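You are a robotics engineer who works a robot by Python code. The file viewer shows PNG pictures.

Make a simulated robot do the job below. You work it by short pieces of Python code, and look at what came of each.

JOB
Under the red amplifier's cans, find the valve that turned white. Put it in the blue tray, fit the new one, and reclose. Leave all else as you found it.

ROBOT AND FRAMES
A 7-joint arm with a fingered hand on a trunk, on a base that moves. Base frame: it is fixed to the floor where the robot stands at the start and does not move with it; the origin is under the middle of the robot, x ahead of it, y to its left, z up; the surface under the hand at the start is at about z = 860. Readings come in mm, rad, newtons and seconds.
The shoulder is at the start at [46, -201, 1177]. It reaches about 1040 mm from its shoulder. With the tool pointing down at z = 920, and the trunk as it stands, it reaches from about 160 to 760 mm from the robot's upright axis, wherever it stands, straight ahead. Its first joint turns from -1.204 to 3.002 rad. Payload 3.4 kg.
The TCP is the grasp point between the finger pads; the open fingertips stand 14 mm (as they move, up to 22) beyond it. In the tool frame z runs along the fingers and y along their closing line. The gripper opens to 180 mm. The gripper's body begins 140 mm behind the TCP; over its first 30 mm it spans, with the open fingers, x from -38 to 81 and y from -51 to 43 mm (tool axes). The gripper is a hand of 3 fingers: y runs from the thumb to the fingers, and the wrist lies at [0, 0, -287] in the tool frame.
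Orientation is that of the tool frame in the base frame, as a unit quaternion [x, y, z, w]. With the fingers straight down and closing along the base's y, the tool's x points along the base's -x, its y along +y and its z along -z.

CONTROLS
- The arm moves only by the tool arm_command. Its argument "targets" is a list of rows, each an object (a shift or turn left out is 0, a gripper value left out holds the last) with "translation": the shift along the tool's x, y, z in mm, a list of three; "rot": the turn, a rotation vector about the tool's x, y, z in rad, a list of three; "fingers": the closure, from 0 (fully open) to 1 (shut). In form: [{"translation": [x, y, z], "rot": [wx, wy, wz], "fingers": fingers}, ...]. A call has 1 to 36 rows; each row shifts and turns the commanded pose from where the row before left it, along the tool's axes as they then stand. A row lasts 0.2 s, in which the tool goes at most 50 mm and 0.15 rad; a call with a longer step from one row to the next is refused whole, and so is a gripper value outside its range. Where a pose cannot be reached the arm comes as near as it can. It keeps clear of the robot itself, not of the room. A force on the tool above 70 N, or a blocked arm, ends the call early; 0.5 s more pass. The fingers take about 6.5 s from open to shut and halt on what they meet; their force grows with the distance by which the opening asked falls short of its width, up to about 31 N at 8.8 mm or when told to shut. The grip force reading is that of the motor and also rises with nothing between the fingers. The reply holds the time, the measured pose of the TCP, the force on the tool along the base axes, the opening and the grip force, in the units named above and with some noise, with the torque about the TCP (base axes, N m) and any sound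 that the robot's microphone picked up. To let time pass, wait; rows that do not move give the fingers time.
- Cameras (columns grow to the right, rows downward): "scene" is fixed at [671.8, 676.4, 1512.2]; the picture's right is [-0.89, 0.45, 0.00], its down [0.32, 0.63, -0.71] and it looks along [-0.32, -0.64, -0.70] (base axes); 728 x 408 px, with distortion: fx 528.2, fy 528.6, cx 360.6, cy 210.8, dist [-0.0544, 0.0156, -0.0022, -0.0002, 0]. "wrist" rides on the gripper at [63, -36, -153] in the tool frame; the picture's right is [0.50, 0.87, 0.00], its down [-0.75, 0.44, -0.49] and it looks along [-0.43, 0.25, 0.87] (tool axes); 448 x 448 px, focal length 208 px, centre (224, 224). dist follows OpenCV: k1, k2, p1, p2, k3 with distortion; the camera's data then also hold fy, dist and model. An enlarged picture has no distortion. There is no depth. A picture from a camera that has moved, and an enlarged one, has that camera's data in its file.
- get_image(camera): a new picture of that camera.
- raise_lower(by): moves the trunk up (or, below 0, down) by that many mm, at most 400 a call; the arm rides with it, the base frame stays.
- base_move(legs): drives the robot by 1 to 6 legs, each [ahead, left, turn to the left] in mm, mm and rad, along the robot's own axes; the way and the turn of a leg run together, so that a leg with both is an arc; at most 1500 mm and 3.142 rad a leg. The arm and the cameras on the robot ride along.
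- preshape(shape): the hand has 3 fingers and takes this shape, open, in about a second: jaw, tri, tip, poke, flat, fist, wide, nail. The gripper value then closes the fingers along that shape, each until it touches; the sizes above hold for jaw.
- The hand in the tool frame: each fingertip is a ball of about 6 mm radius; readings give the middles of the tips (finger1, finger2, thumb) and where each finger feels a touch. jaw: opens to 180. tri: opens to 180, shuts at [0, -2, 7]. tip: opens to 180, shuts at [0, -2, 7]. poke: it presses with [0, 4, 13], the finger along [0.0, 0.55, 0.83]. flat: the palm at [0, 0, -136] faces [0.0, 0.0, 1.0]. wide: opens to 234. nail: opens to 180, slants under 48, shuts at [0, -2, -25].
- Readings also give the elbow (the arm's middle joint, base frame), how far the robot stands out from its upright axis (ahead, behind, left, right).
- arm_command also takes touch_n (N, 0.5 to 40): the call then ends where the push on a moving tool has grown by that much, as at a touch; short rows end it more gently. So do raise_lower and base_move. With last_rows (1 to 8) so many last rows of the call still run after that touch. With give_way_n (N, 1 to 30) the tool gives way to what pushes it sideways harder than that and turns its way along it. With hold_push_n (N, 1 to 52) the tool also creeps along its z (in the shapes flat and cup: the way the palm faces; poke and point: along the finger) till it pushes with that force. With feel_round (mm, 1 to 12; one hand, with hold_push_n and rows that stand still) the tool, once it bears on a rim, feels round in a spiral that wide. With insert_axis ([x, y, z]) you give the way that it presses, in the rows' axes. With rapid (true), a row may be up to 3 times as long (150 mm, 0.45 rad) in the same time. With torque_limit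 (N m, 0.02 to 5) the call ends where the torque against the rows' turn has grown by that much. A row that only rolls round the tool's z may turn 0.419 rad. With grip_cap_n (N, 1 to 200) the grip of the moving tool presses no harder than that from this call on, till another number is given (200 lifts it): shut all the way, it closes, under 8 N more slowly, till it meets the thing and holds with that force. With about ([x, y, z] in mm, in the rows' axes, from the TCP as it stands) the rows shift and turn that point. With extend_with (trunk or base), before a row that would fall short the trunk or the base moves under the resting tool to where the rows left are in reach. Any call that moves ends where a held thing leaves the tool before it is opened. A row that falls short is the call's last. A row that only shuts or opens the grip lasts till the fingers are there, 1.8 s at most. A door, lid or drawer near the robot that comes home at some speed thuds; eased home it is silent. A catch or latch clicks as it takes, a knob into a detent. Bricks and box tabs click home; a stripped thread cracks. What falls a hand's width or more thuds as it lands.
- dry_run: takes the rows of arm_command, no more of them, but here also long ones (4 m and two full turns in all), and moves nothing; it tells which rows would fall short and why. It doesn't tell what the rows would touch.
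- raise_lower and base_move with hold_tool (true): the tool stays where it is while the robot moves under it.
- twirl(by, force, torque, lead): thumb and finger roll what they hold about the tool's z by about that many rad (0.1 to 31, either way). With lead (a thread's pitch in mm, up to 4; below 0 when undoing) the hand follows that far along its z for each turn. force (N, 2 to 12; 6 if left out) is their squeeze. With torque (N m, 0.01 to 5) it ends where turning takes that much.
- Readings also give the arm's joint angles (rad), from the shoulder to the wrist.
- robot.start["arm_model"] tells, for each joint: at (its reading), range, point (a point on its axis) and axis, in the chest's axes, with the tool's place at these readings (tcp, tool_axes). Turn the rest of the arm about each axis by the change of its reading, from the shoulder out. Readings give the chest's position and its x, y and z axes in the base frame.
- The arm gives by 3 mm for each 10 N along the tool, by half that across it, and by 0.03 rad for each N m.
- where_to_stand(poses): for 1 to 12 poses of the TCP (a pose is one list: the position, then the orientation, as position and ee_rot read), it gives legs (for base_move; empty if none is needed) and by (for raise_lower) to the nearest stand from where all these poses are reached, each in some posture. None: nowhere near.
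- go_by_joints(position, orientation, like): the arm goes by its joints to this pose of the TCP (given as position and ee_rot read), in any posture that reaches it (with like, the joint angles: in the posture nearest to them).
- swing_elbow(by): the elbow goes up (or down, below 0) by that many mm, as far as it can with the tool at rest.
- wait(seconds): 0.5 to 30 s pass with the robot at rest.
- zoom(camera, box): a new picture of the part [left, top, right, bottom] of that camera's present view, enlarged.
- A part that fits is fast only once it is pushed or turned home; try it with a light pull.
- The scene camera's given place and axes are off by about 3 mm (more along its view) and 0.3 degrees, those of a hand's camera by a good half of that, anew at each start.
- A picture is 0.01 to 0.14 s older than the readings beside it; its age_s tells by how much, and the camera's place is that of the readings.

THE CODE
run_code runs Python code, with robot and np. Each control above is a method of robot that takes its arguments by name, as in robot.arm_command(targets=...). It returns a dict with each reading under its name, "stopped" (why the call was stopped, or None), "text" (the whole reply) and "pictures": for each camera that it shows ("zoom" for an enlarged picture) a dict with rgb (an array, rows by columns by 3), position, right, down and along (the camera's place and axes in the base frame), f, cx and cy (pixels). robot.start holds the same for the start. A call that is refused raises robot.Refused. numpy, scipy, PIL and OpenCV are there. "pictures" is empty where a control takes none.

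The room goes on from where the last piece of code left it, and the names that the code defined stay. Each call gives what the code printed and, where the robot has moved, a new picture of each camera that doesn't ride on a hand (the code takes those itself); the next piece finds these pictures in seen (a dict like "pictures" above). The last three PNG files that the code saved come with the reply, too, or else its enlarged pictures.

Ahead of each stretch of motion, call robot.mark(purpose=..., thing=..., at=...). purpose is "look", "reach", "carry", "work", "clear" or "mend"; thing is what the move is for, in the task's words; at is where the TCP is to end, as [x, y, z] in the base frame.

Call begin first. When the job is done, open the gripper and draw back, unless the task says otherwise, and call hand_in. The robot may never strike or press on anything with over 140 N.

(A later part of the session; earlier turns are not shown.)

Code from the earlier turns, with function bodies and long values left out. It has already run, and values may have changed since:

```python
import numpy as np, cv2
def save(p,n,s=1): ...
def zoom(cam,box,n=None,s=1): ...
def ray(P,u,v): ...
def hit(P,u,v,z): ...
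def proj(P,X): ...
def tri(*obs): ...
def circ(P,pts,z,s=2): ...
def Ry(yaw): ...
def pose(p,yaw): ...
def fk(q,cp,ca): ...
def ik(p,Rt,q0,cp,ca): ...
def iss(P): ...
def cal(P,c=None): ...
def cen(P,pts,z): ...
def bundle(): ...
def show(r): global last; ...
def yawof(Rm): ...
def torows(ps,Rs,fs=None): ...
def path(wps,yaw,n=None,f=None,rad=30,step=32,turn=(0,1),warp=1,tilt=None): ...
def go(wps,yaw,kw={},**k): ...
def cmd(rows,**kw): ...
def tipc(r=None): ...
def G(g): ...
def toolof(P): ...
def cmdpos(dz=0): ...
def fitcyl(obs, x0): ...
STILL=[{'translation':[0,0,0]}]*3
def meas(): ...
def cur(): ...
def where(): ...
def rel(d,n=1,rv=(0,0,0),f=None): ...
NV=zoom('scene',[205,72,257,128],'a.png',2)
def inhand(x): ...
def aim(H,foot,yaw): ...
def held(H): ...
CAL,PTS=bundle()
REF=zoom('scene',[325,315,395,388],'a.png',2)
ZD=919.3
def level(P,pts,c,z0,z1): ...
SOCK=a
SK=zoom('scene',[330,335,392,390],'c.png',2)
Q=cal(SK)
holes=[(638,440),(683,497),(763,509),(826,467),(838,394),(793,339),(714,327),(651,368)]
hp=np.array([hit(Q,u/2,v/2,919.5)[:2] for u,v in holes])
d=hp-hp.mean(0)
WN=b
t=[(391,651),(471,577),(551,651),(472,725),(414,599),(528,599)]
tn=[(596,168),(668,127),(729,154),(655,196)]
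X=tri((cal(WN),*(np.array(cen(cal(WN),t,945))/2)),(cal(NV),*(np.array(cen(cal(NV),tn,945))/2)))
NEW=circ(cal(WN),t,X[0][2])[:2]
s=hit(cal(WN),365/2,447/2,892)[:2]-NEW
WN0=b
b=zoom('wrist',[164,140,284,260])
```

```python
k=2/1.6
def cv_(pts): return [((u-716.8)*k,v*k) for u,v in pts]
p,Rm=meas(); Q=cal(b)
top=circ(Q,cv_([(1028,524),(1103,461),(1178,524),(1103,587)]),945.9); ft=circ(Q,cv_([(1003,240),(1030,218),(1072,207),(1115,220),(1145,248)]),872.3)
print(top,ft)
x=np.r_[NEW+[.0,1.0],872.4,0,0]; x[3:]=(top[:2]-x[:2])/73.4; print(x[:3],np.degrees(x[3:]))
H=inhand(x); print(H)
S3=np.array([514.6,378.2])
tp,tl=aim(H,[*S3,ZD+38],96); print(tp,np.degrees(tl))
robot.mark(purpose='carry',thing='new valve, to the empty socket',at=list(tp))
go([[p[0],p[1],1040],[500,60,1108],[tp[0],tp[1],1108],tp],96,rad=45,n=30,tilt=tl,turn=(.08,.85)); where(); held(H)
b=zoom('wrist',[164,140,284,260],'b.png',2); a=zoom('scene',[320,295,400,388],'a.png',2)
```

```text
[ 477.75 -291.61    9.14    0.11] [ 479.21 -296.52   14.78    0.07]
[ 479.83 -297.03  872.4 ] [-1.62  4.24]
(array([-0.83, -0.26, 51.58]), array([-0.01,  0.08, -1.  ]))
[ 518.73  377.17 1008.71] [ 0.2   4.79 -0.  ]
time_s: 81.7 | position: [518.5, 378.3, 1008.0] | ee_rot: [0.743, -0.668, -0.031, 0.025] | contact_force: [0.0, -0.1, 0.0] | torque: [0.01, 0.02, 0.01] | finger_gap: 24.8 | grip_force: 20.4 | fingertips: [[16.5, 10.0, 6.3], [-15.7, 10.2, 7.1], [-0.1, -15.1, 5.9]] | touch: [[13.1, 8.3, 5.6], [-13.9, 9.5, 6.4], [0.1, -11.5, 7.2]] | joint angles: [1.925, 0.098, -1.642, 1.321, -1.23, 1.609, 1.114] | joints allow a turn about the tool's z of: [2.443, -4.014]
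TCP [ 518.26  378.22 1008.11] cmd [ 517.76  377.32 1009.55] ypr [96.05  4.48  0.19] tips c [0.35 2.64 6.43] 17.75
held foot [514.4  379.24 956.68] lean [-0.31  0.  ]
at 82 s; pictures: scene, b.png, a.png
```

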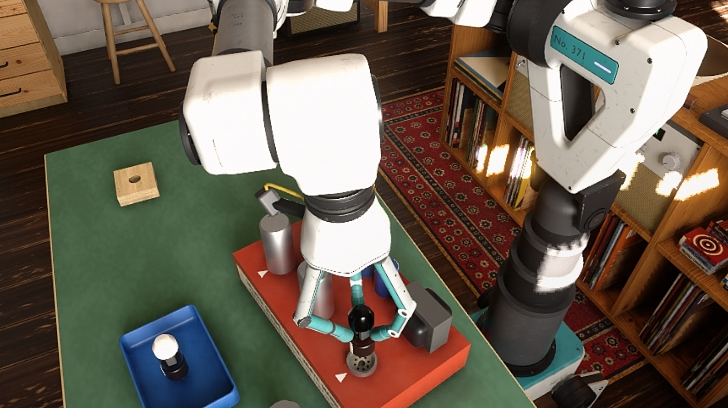

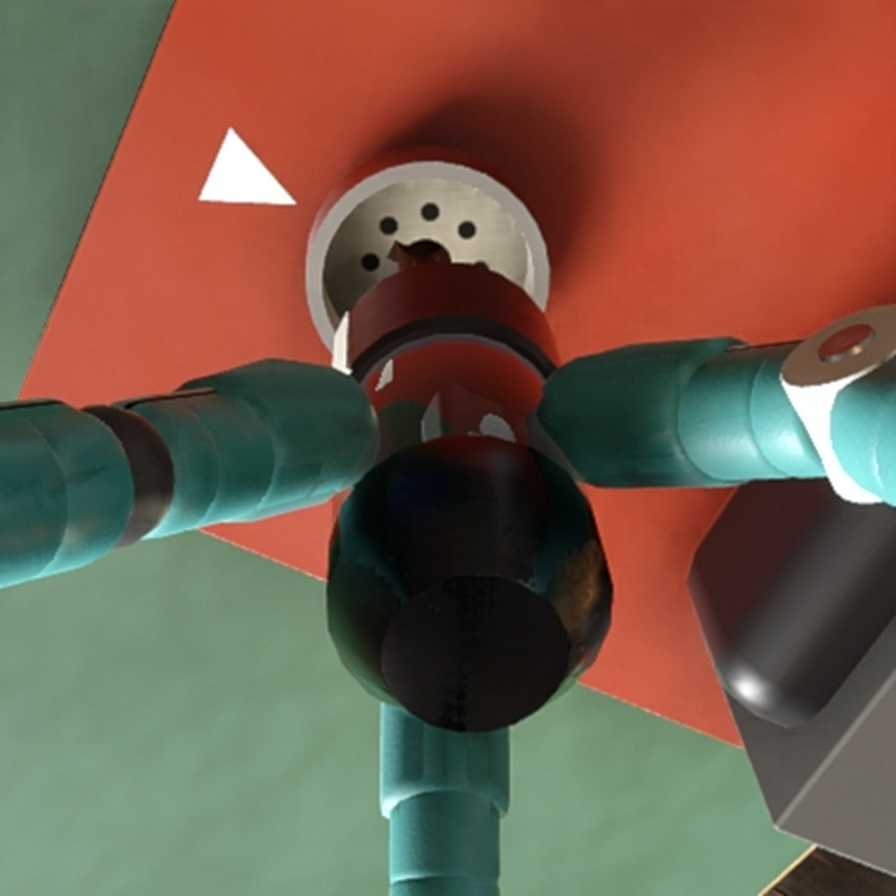

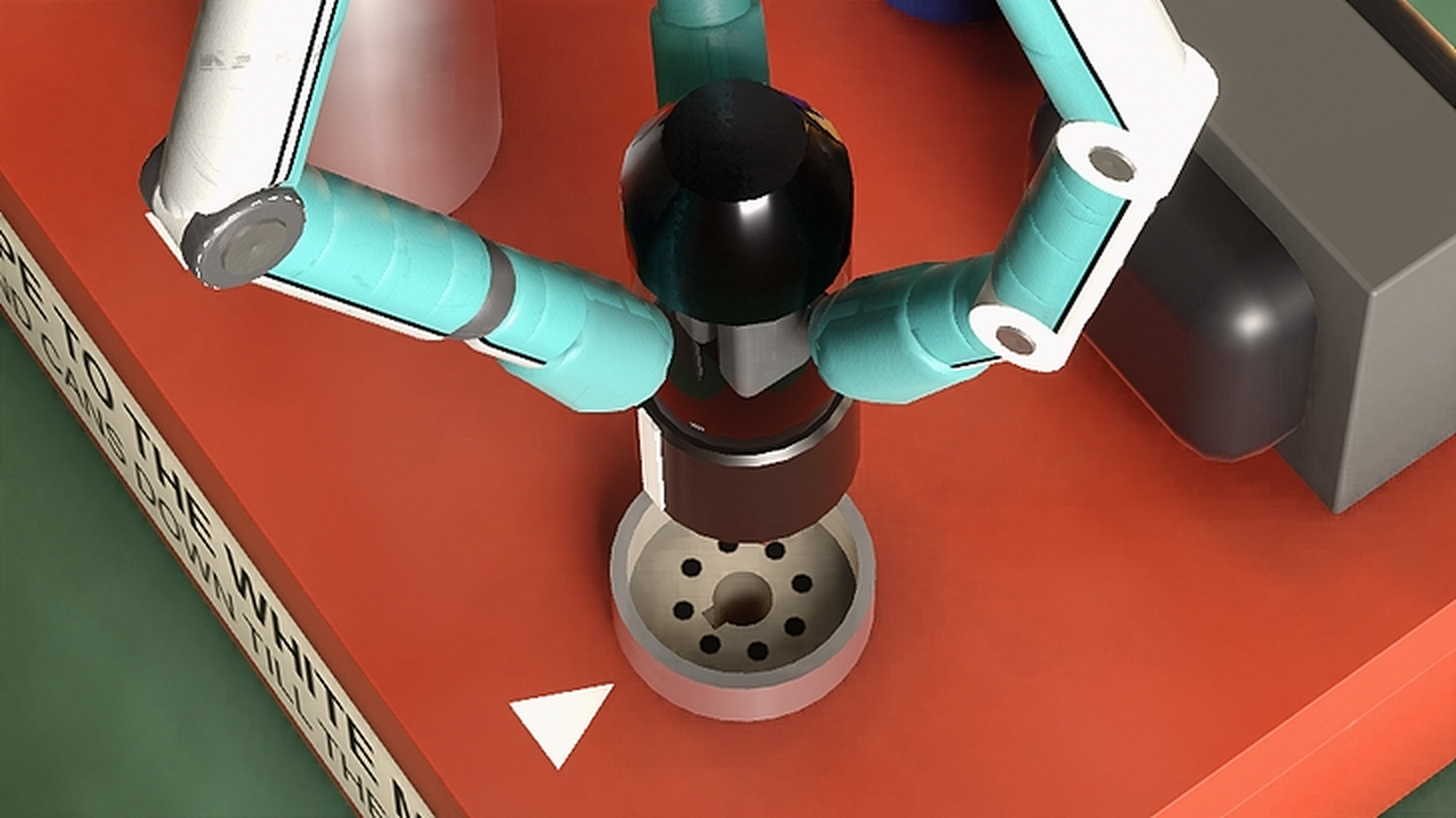

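```python
def reg(P,pairs):
    Q=cal(P); d=np.array([hit(Q,u/2,v/2,X[2])-X for X,(u,v) in pairs]); print('reg',d.mean(0),d.std(0))
    R_=dict(P); R_['position']=P['position']-d.mean(0); return R_
hq=[hit(cal(SK),u/2,v/2,920) for u,v in holes]
b2=reg(b,[(PTS['m3a'],(230,126)),(PTS['m3b'],(198,201)),(PTS['m3t'],(298,205)),(hq[0],(389,226)),(hq[1],(371,262)),(hq[7],(430,212)),(hq[6],(467,230))])
obs=[(a,'rim',73.4,9.14,[(663,142),(735,78),(807,137),(736,201),(683,98),(787,181)]),(a,'rim',53.4,14.53,[(640,277),(690,316),(740,325),(790,314),(835,280)]),
(a,'rim',0,15.4,[(675,517),(710,537),(751,543),(795,534),(835,505),(857,465)]),(a,'rim',21.5,15.4,[(685,449),(750,467),(815,446),(848,410)]),
(b2,'rim',73.4,9.14,[(382,654),(476,576),(569,655),(476,732),(410,599),(542,709)]),(b2,'rim',0,15.4,[(450,261),(380,281),(520,287),(355,304),(545,318)]),(b2,'rim',21.5,15.4,[(452,317),(385,336),(522,340)])]
x=fitcyl(obs,[514,377,957])
def stripe(P,x,pts,r=15.8):
    ax=np.array([x[3],x[4],1]);ax/=np.linalg.norm(ax);out=[]
    for u,v in pts:
        o,d=ray(cal(P),u/2,v/2); M=np.eye(3)-np.outer(ax,ax); A=M@d;B=M@(o-x[:3])
        t=min(np.roots([A@A,2*A@B,B@B-r*r]).real); e=B+t*A; out.append(np.degrees(np.arctan2(e[1],e[0])))
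    return np.array(out)
print(stripe(a,x,[(640,430),(663,460),(643,480),(665,500)]))
xo=np.r_[514.97,378.9,956.58,np.radians([-.74,.5])]
print('old',stripe(SOCK,xo,[(636,450),(657,480),(636,500),(657,520)]))
print('seated',stripe(REF,np.r_[S3,ZD,0,0],[(618,520),(646,545),(619,560),(647,580)]))
im=cv2.resize(a['rgb'],None,fx=2,fy=2); ax=np.array([x[3],x[4],1]); an=np.linspace(0,2*np.pi,60)
for h,r_ in((0,15.4),(21.5,15.4),(53.4,14.53),(73.4,9.14)):
    q=proj(cal(a),x[:3]+h*ax+r_*np.c_[np.cos(an),np.sin(an),-x[3]*np.cos(an)-x[4]*np.sin(an)])*2
    for u,v in q: cv2.circle(im,(int(round(u)),int(round(v))),1,(0,255,0),-1)
save(im[50:750,500:1000],'a.png',1.5)
```

```text
reg [0.33 0.06 0.  ] [0.08 0.13 0.  ]
foot [513.43 378.12 959.85] lean deg [1.75 0.34] rms 0.2834701604645664
[-1.45 18.1  -2.9  17.38]
old [-2.82 15.99 -3.09 16.04]
seated [ 0.25 19.29 -0.05 19.33]
at 82 s; pictures: a.png
```

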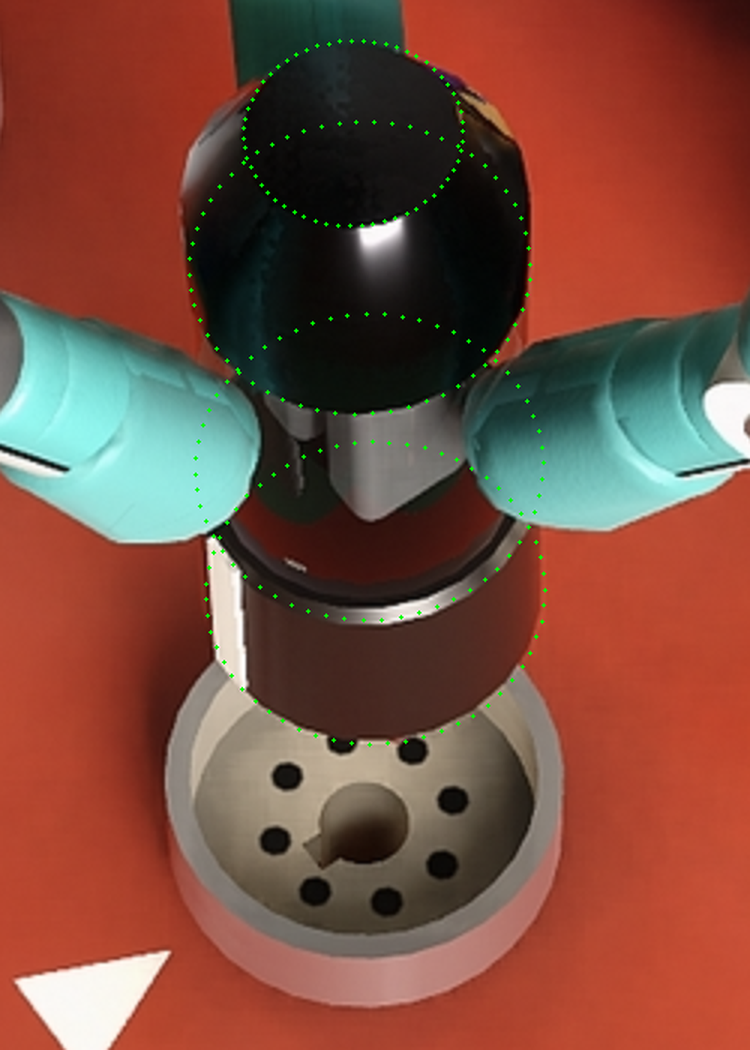

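```python
H=inhand(x)
tp,tl=aim(H,[*S3,936],97.4); print(tp,np.degrees(tl))
p=meas()[0]; off=cur()[0]-p; print(off)
robot.mark(purpose='carry',thing='new valve, into the socket',at=list(tp-[0,0,16]))
go([tp+off*[.5,.7,.5]],97.4,n=5,tilt=tl); where(); held(H)
b=zoom('wrist',[164,140,284,260],'b.png',2); a=zoom('scene',[325,315,395,388],'a.png',2)
```

```text
[517.96 378.09 984.39] [ 0.47  2.75 -0.  ]
[-0.5  -0.89  1.44]
time_s: 83.1 | position: [516.9, 377.1, 983.6] | ee_rot: [0.751, -0.66, -0.022, 0.013] | contact_force: [0.1, 0.4, -0.2] | torque: [0.02, 0.0, 0.01] | finger_gap: 25.0 | grip_force: 19.8 | fingertips: [[16.5, 10.0, 6.3], [-15.7, 10.2, 7.1], [-0.1, -15.1, 5.9]] | touch: [[12.2, 9.0, 6.4], [-13.4, 7.8, 6.4], [-0.1, -11.5, 7.7]] | joint angles: [1.901, 0.113, -1.66, 1.375, -1.276, 1.559, 1.124] | joints allow a turn about the tool's z of: [2.269, -4.014]
TCP [517.17 377.03 984.84] cmd [517.84 377.73 985.15] ypr [97.28  2.82  0.48] tips c [0.35 2.64 6.43] 17.75
held foot [513.74 377.15 936.45] lean [ 0.07 -0.  ]
at 83 s; pictures: scene, b.png, a.png
```

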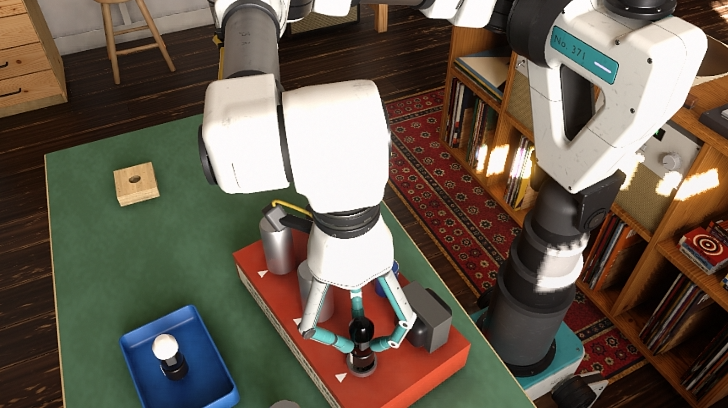

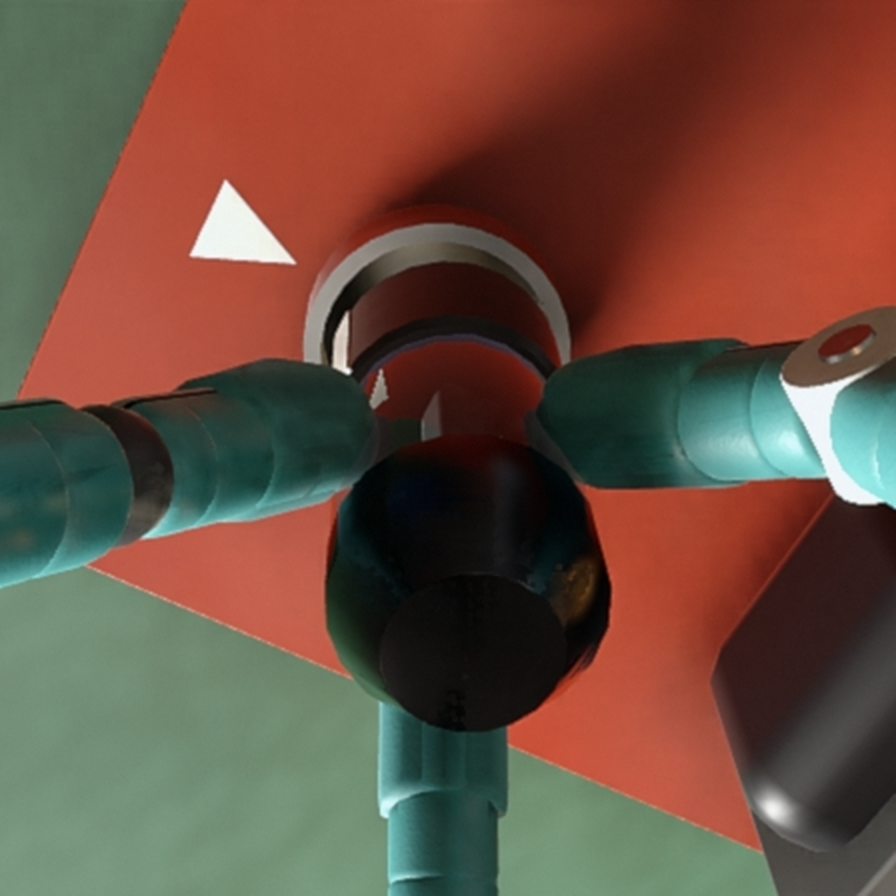

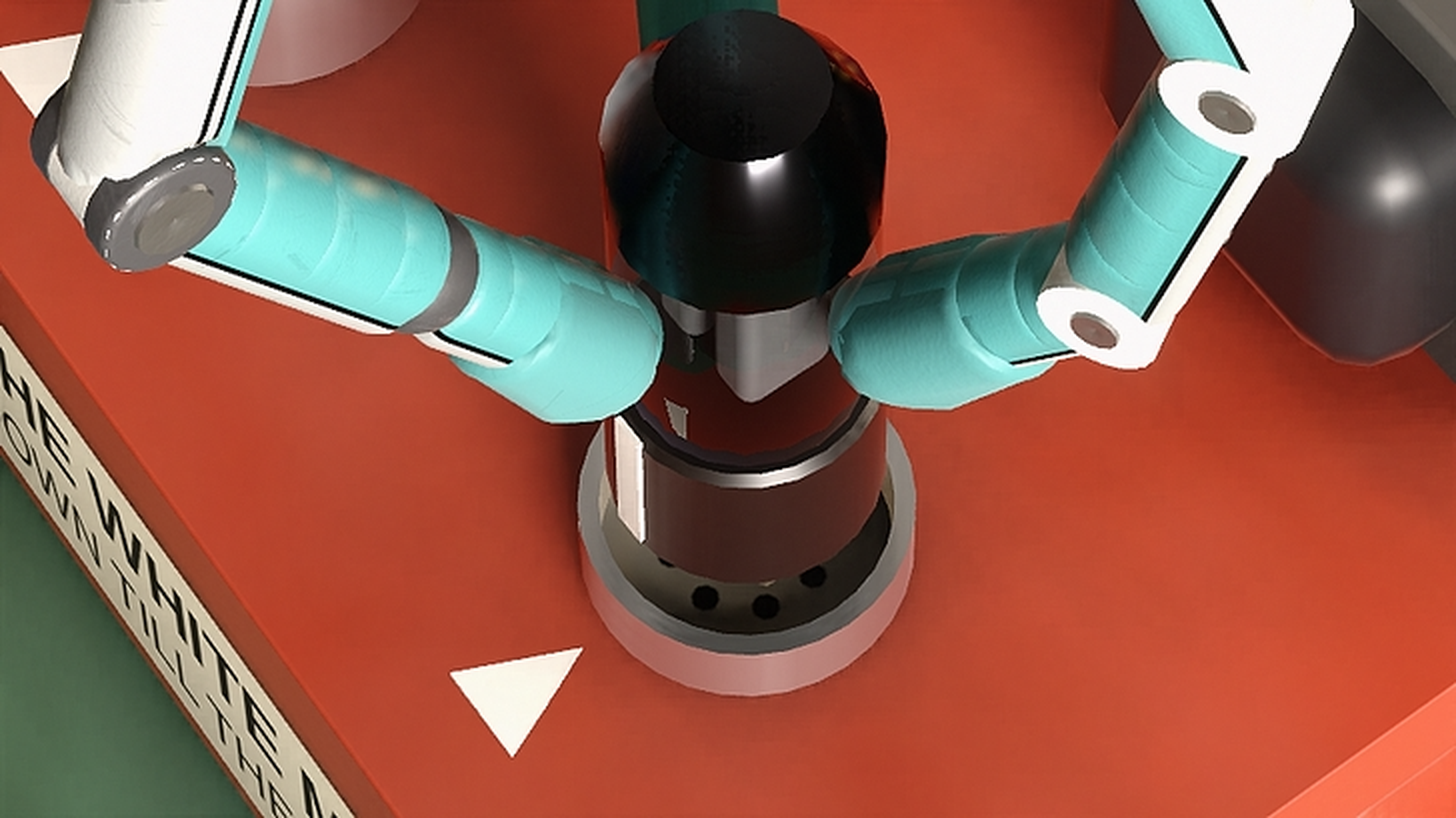

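```python
b2=reg(b,[(PTS['m3a'],(225,179)),(PTS['m3b'],(189,257)),(PTS['m3t'],(297,265))])
print('collar',circ(cal(b2),[(304,345),(335,268),(437,222),(530,260),(571,335)],928.6))
obs=[(a,'rim',73.4,9.14,[(653,88),(742,10),(833,84),(743,162),(678,35),(806,139)]),(a,'rim',53.4,14.53,[(618,245),(680,299),(745,313),(805,300),(865,250)]),
(a,'rim',0,15.4,[(660,555),(700,575),(747,583),(795,574),(845,543),(877,503)]),(a,'rim',21.5,15.4,[(665,464),(745,488),(825,464),(870,420)]),
(b2,'rim',73.4,9.14,[(380,653),(474,574),(567,654),(474,731),(408,598),(540,708)]),(b2,'rim',0,15.4,[(450,261),(380,281),(520,287),(355,304),(545,318)]),(b2,'rim',21.5,15.4,[(452,317),(385,336),(522,340)])]
x=fitcyl(obs,[514,377,936]); print(stripe(a,x,[(616,440),(644,470),(619,500),(645,530)]))
```

```text
reg [-0.12  1.03  0.  ] [0.1  0.06 0.  ]
collar [514.4  377.65  18.92   0.14]
foot [513.88 376.74 934.57] lean deg [0.09 0.24] rms 0.2938060242021918
[ 0.35 19.06  1.34 18.75]
at 83 s; pictures: none, as the robot has not moved
```

```python
H=inhand(x); p=meas()[0]
robot.mark(purpose='work',thing='new valve, pressed till it clicks',at=[p[0]+.5,p[1]+.9,p[2]-16])
cmd(rel([.5,.9,-1.5],1)+rel([0,0,-18],9),touch_n=9); where(); held(H)
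b=zoom('wrist',[164,140,284,260],'b.png',1); a=zoom('scene',[325,315,395,388]); save(np.hstack([REF['rgb'][:,220:520],a['rgb'][:,220:520]]),'a.png',2)
```

```text
time_s: 85.1 | position: [517.5, 378.3, 979.6] | ee_rot: [0.751, -0.66, -0.022, 0.013] | contact_force: [-0.1, -0.2, 2.7] | torque: [0.04, 0.01, 0.0] | finger_gap: 24.8 | grip_force: 20.2 | fingertips: [[16.5, 10.0, 6.3], [-15.7, 10.2, 7.1], [-0.1, -15.1, 5.9]] | touch: [[13.2, 8.4, 6.1], [-14.8, 7.7, 6.4], [-0.2, -12.1, 7.2]] | joint angles: [1.894, 0.11, -1.663, 1.368, -1.281, 1.553, 1.119] | joints allow a turn about the tool's z of: [1.92, -4.014] | stopped in row 7: the force on the tool changed by as much as was asked; the commanded pose now lies on the row's line, as far along as the tool got
TCP [517.82 378.72 978.6 ] cmd [518.37 378.67 979.41] ypr [97.33  2.86  0.41] tips c [0.35 2.64 6.43] 17.75
held foot [514.51 378.37 928.34] lean [0.13 0.3 ]
at 85 s; pictures: scene, b.png, a.png
```

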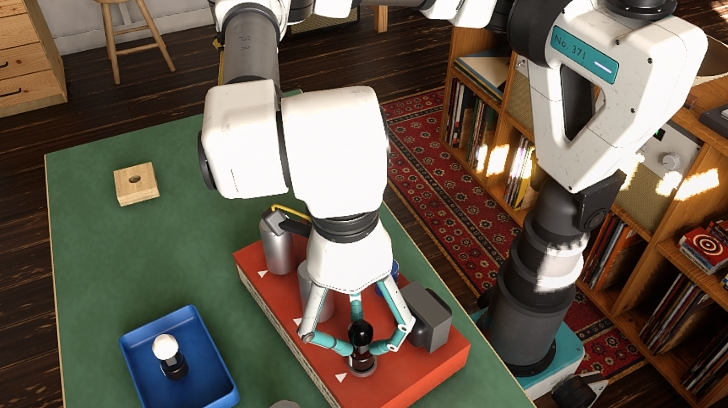

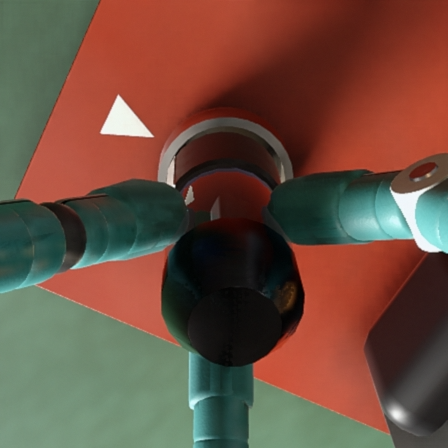

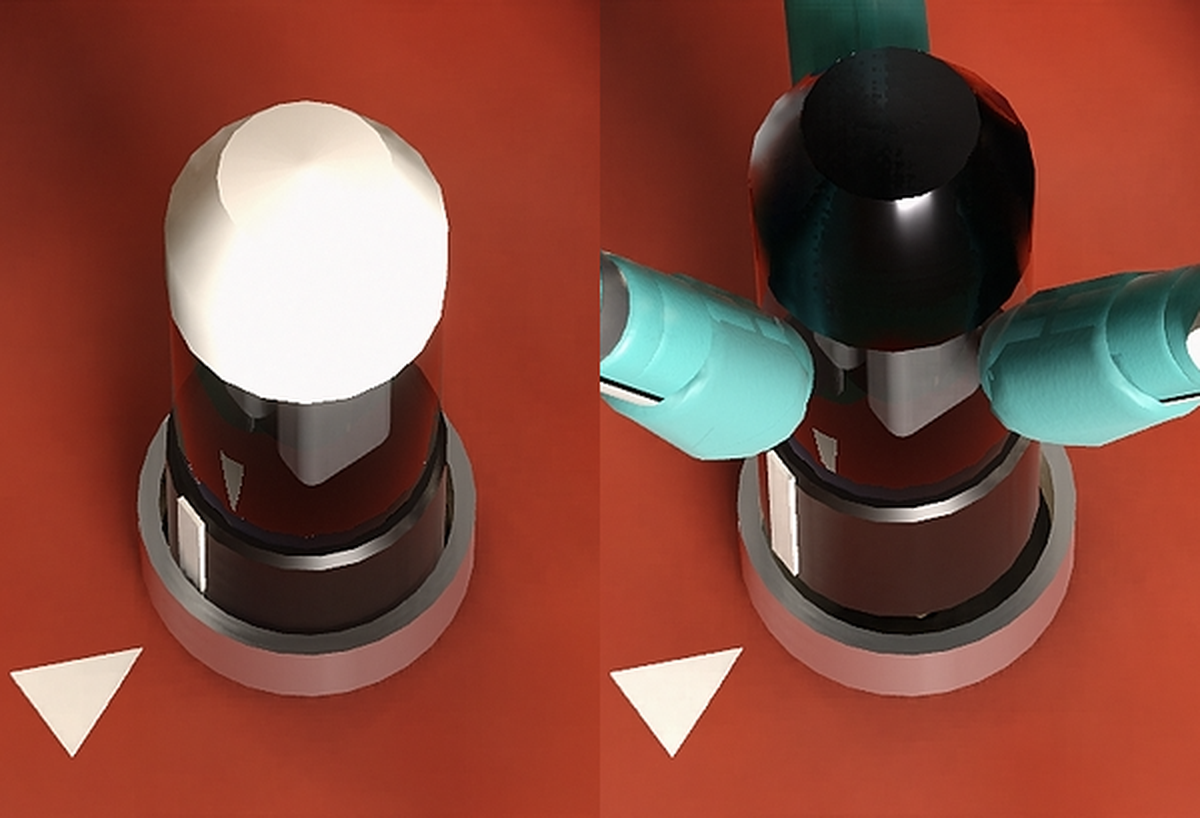

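```python
b=zoom('wrist',[184,160,264,240],'b.png',2); a=zoom('scene',[325,315,395,388],'a.png',2)
save((255*(b['rgb']/255.)**.55).astype(np.uint8),'b.png',2)
```

```text
at 85 s; pictures: a.png, b.png
```

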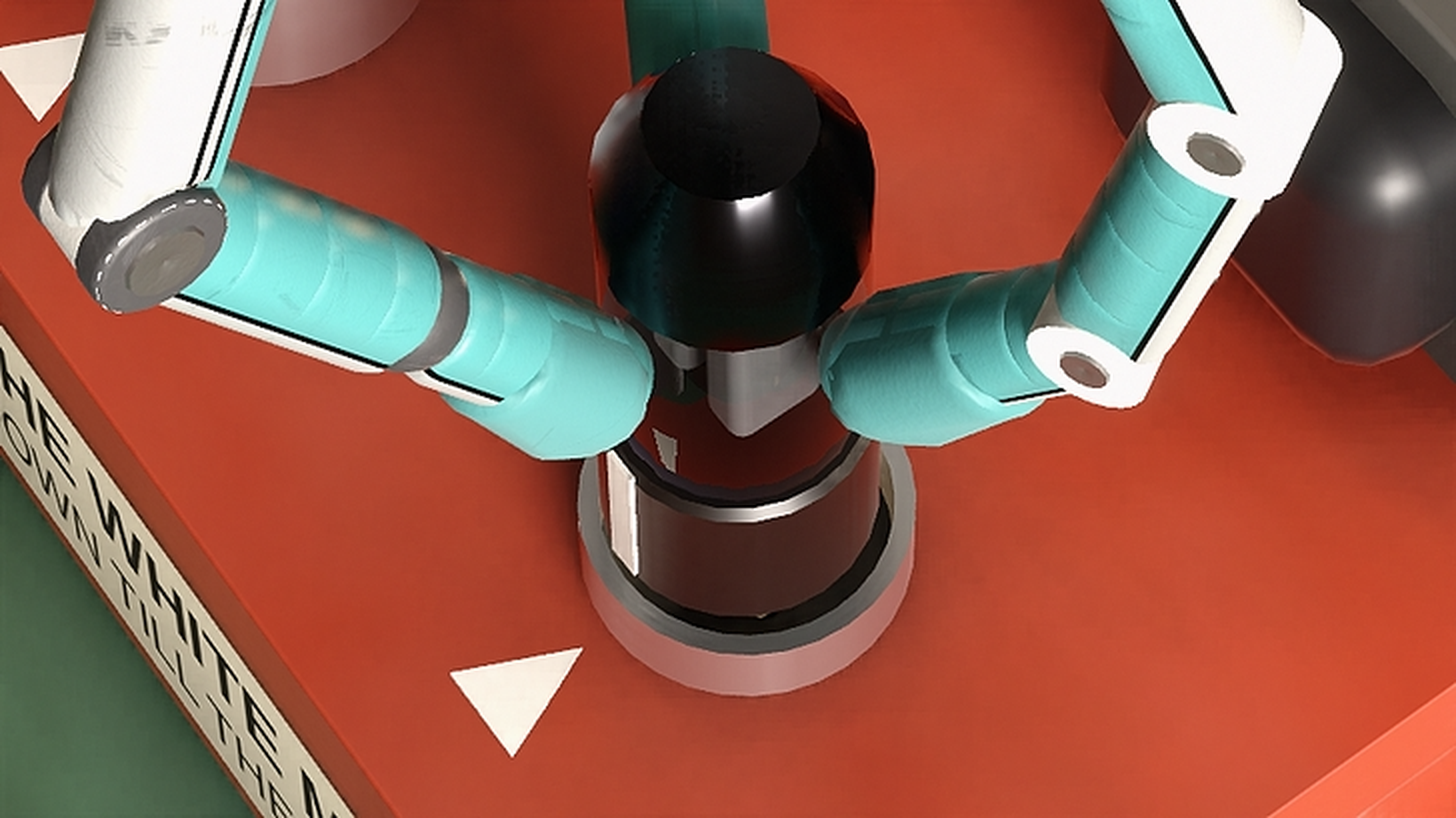

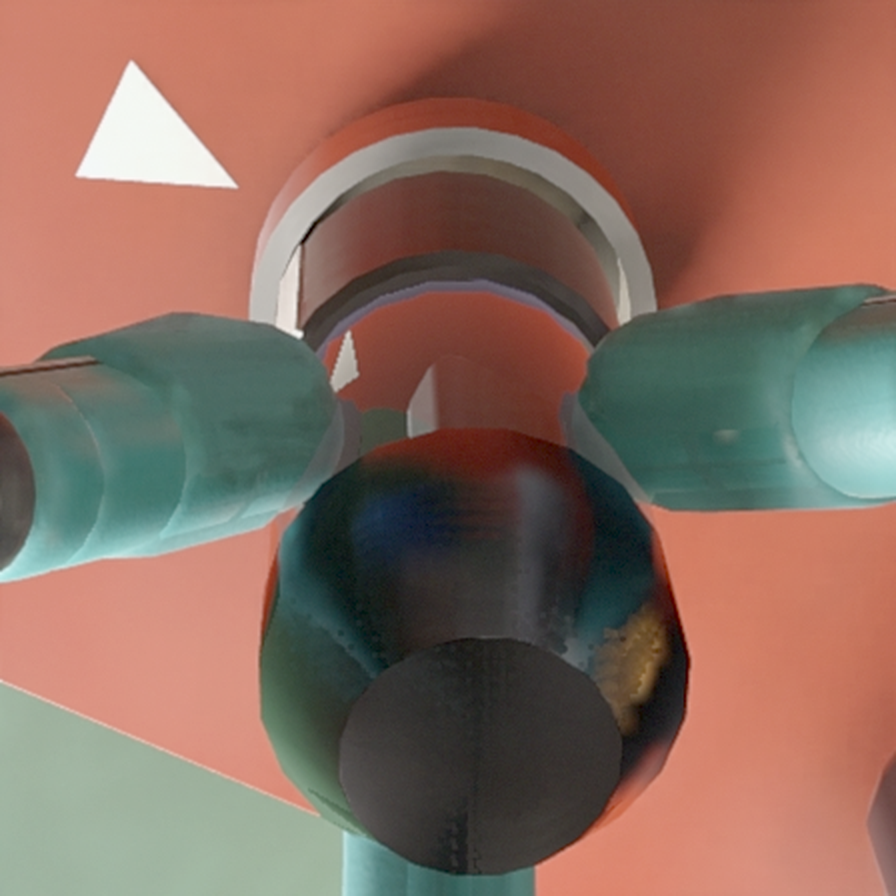

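```python
cmd(rel([-.9,.1,.6],2)+STILL[:1]); where(); held(H)
b=zoom('wrist',[184,160,264,240]); a=zoom('scene',[325,315,395,388],'a.png',2)
save((255*(b['rgb']/255.)**.55).astype(np.uint8),'b.png',2)
```

```text
time_s: 85.8 | position: [517.4, 378.3, 979.6] | ee_rot: [0.751, -0.66, -0.022, 0.013] | contact_force: [0.6, -0.1, 2.0] | torque: [0.0, -0.01, 0.01] | finger_gap: 25.4 | grip_force: 20.4 | fingertips: [[16.5, 10.0, 6.3], [-15.8, 10.1, 5.5], [-0.1, -15.1, 5.9]] | touch: [[12.9, 9.3, 6.0], [-13.7, 7.9, 5.8], [0.7, -12.2, 6.9]] | joint angles: [1.894, 0.11, -1.663, 1.37, -1.281, 1.553, 1.121] | joints allow a turn about the tool's z of: [1.92, -4.014]
TCP [517.72 378.67 978.65] cmd [517.32 378.7  979.82] ypr [97.31  2.83  0.38] tips c [0.33 2.66 5.9 ] 17.76
held foot [514.43 378.3  928.39] lean [0.1  0.33]
at 86 s; pictures: scene, a.png, b.png
```

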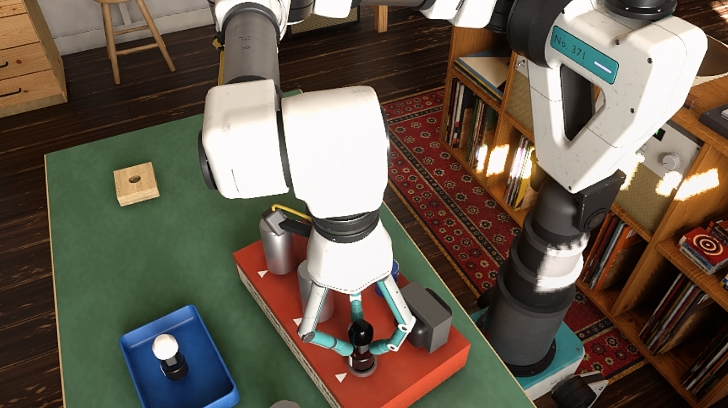

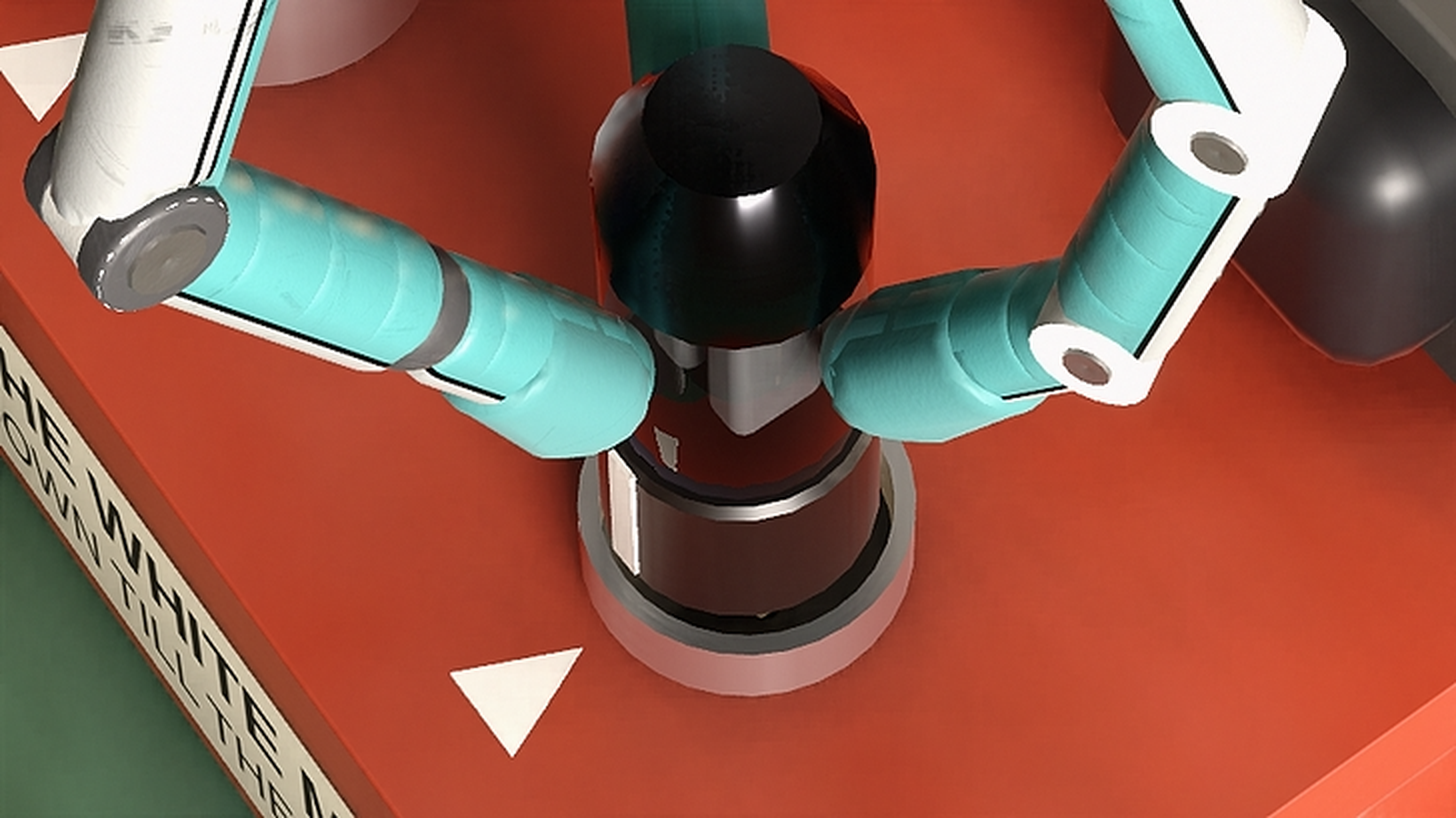

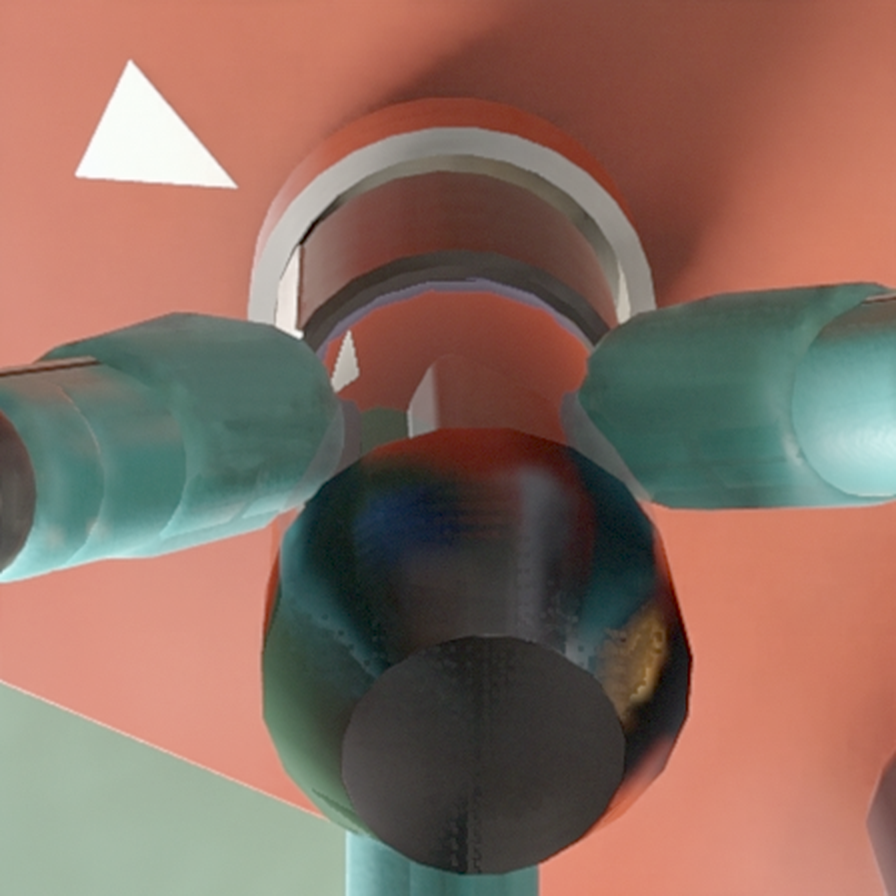

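```python
cmd(rel([-.2,.2,2.0],2)+STILL[:1]); where(); held(H)
b=zoom('wrist',[184,160,264,240]); a=zoom('scene',[325,315,395,388],'a.png',2)
save((255*(b['rgb']/255.)**.55).astype(np.uint8),'b.png',2)
```

```text
time_s: 87.3 | position: [517.5, 377.4, 982.0] | ee_rot: [0.751, -0.66, -0.022, 0.013] | contact_force: [-0.9, -0.3, 0.5] | torque: [0.01, -0.01, 0.0] | finger_gap: 25.3 | grip_force: 19.8 | fingertips: [[16.5, 10.0, 6.3], [-15.8, 10.1, 5.5], [-0.1, -15.1, 5.9]] | touch: [[13.3, 9.4, 6.1], [-12.3, 8.9, 5.9], [0.5, -12.2, 6.9]] | joint angles: [1.897, 0.11, -1.662, 1.374, -1.278, 1.557, 1.124] | joints allow a turn about the tool's z of: [1.92, -4.014]
TCP [517.4  378.28 980.77] cmd [517.19 378.83 981.81] ypr [97.35  2.89  0.44] tips c [0.33 2.66 5.9 ] 17.76
held foot [514.06 377.97 930.51] lean [0.16 0.27]
at 87 s; pictures: scene, a.png, b.png
```

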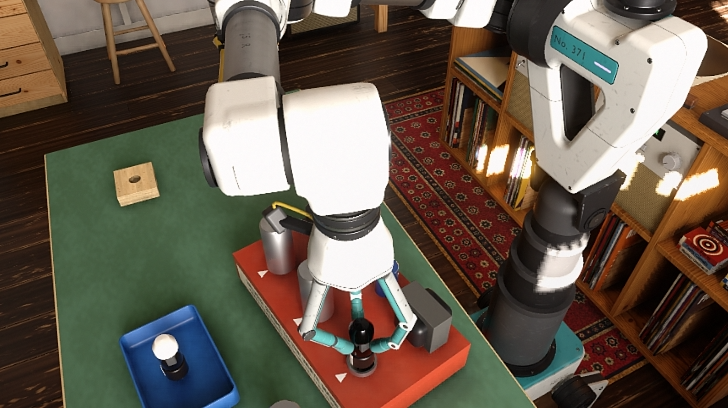

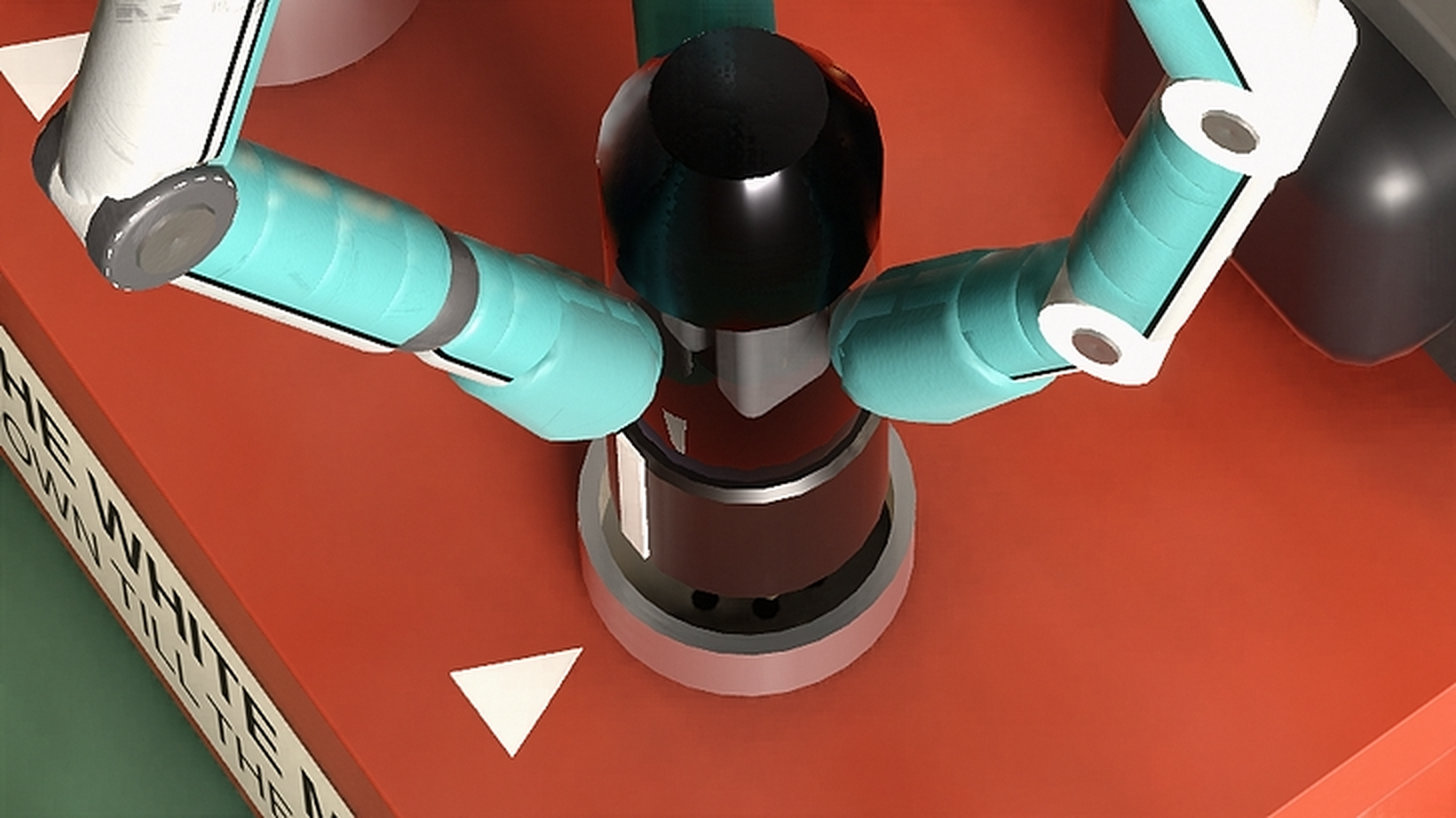

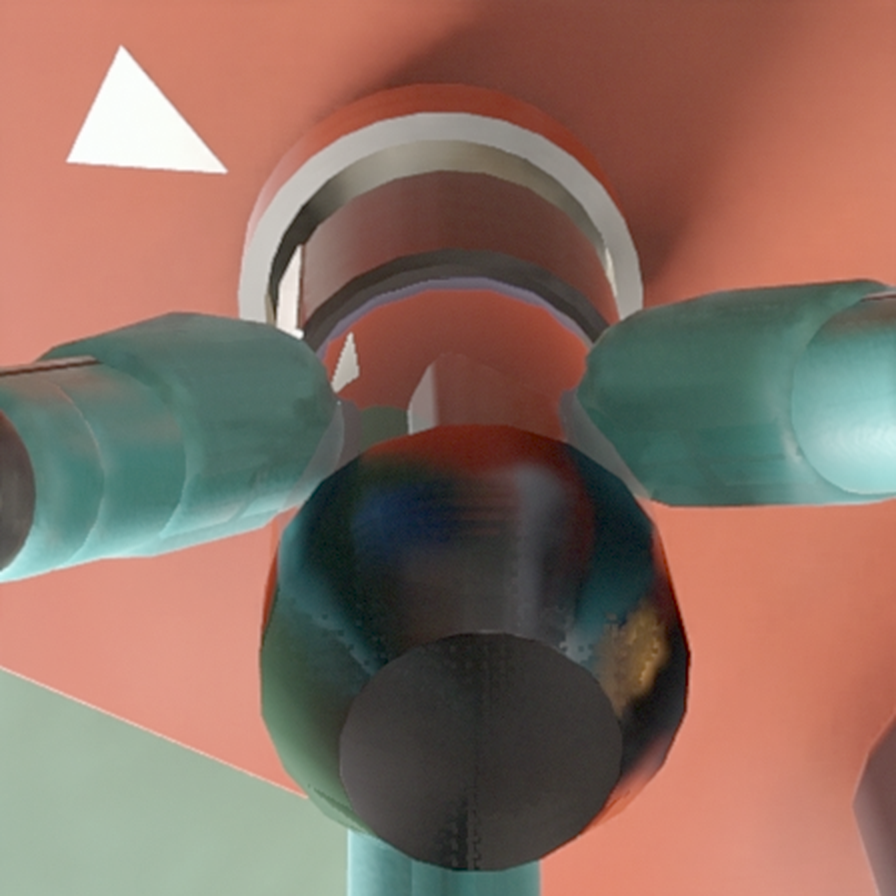

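```python
cmd(rel([.1,.35,-1.5],1)+rel([0,0,-17],9),touch_n=9); where(); held(H)
b=zoom('wrist',[184,160,264,240]); a=zoom('scene',[325,315,395,388]); save(np.hstack([REF['rgb'][:,220:520],a['rgb'][:,220:520]]),'a.png',2)
save((255*(b['rgb']/255.)**.55).astype(np.uint8),'b.png',2)
```

```text
time_s: 89.6 | position: [516.3, 378.2, 973.1] | ee_rot: [0.751, -0.66, -0.022, 0.014] | contact_force: [1.1, 0.1, 0.1] | torque: [-0.02, -0.05, 0.0] | finger_gap: 24.8 | grip_force: 20.1 | fingertips: [[16.5, 10.0, 6.3], [-15.8, 10.1, 5.5], [-0.1, -14.6, 7.3]] | touch: [[12.8, 9.4, 5.7], [-12.6, 8.2, 6.6], [0.1, -12.1, 6.6]] | joint angles: [1.887, 0.108, -1.667, 1.375, -1.288, 1.546, 1.126] | joints allow a turn about the tool's z of: [1.92, -4.014] | stopped in row 9: the force on the tool changed by as much as was asked; the commanded pose now lies on the row's line, as far along as the tool got
TCP [517.28 378.91 972.96] cmd [517.44 379.31 973.34] ypr [97.21  2.88  0.45] tips c [0.33 3.01 6.37] 17.62
held foot [513.94 378.6  922.7 ] lean [0.15 0.27]
at 90 s; pictures: scene, a.png, b.png
```

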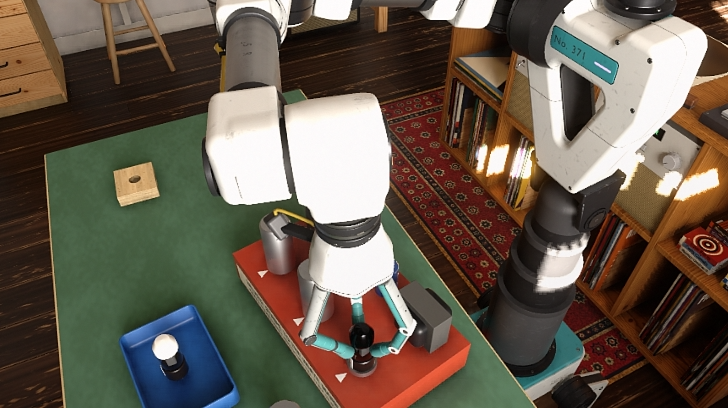

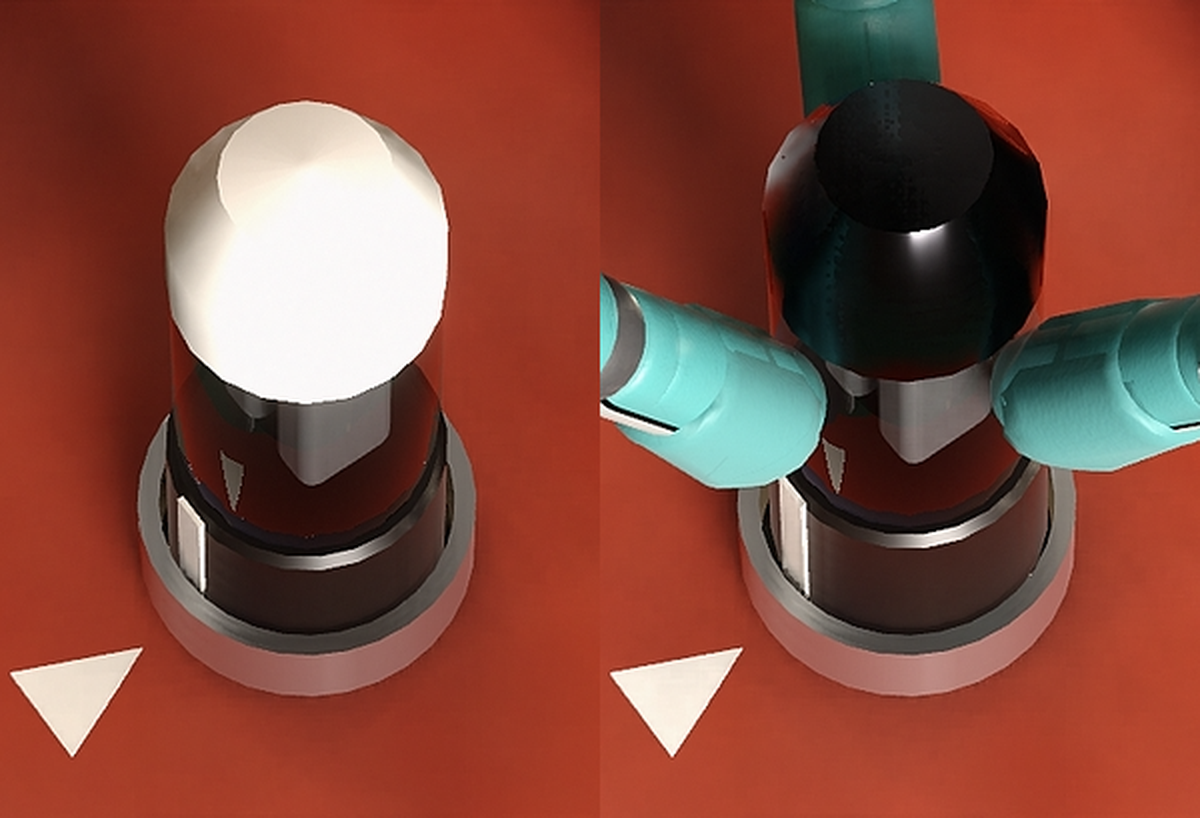

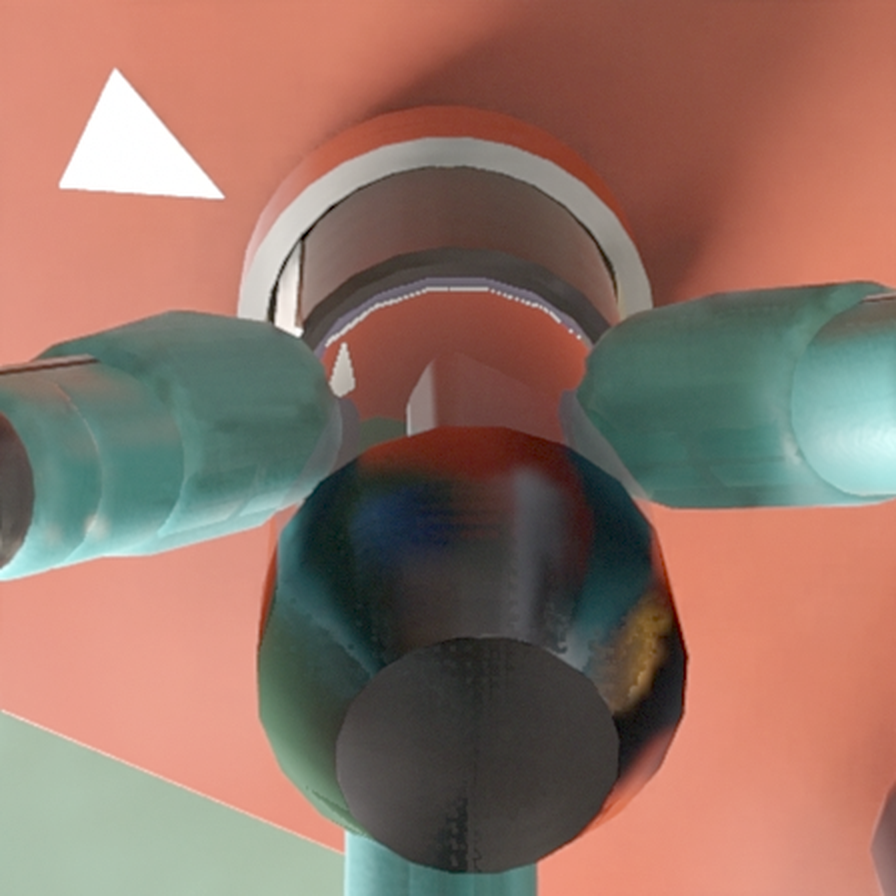

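```python
cmd(rel([.2,-.1,-12],6),touch_n=22); where(); held(H)
b=zoom('wrist',[184,160,264,240]); a=zoom('scene',[325,315,395,388]); save(np.hstack([REF['rgb'][:,220:520],a['rgb'][:,220:520]]),'a.png',2)
save((255*(b['rgb']/255.)**.55).astype(np.uint8),'b.png',1)
```

```text
time_s: 91.2 | position: [516.7, 379.2, 967.7] | ee_rot: [0.75, -0.661, -0.023, 0.013] | contact_force: [-0.1, -2.2, 13.4] | torque: [-0.08, 0.01, 0.02] | finger_gap: 25.1 | grip_force: 20.4 | fingertips: [[16.5, 10.0, 6.3], [-15.8, 10.1, 5.5], [-0.5, -14.8, 6.1]] | touch: [[13.4, 8.6, 6.0], [-12.6, 8.2, 6.0], [0.4, -12.0, 7.3]] | joint angles: [1.876, 0.108, -1.672, 1.375, -1.295, 1.538, 1.127] | joints allow a turn about the tool's z of: [1.92, -4.014] | heard: snap
TCP [516.71 379.03 966.56] cmd [517.43 379.31 961.28] ypr [97.38  2.8   0.5 ] tips c [0.33 2.86 5.97] 17.68
held foot [513.44 378.76 916.29] lean [0.08 0.21]
at 91 s; pictures: scene, a.png, b.png
```

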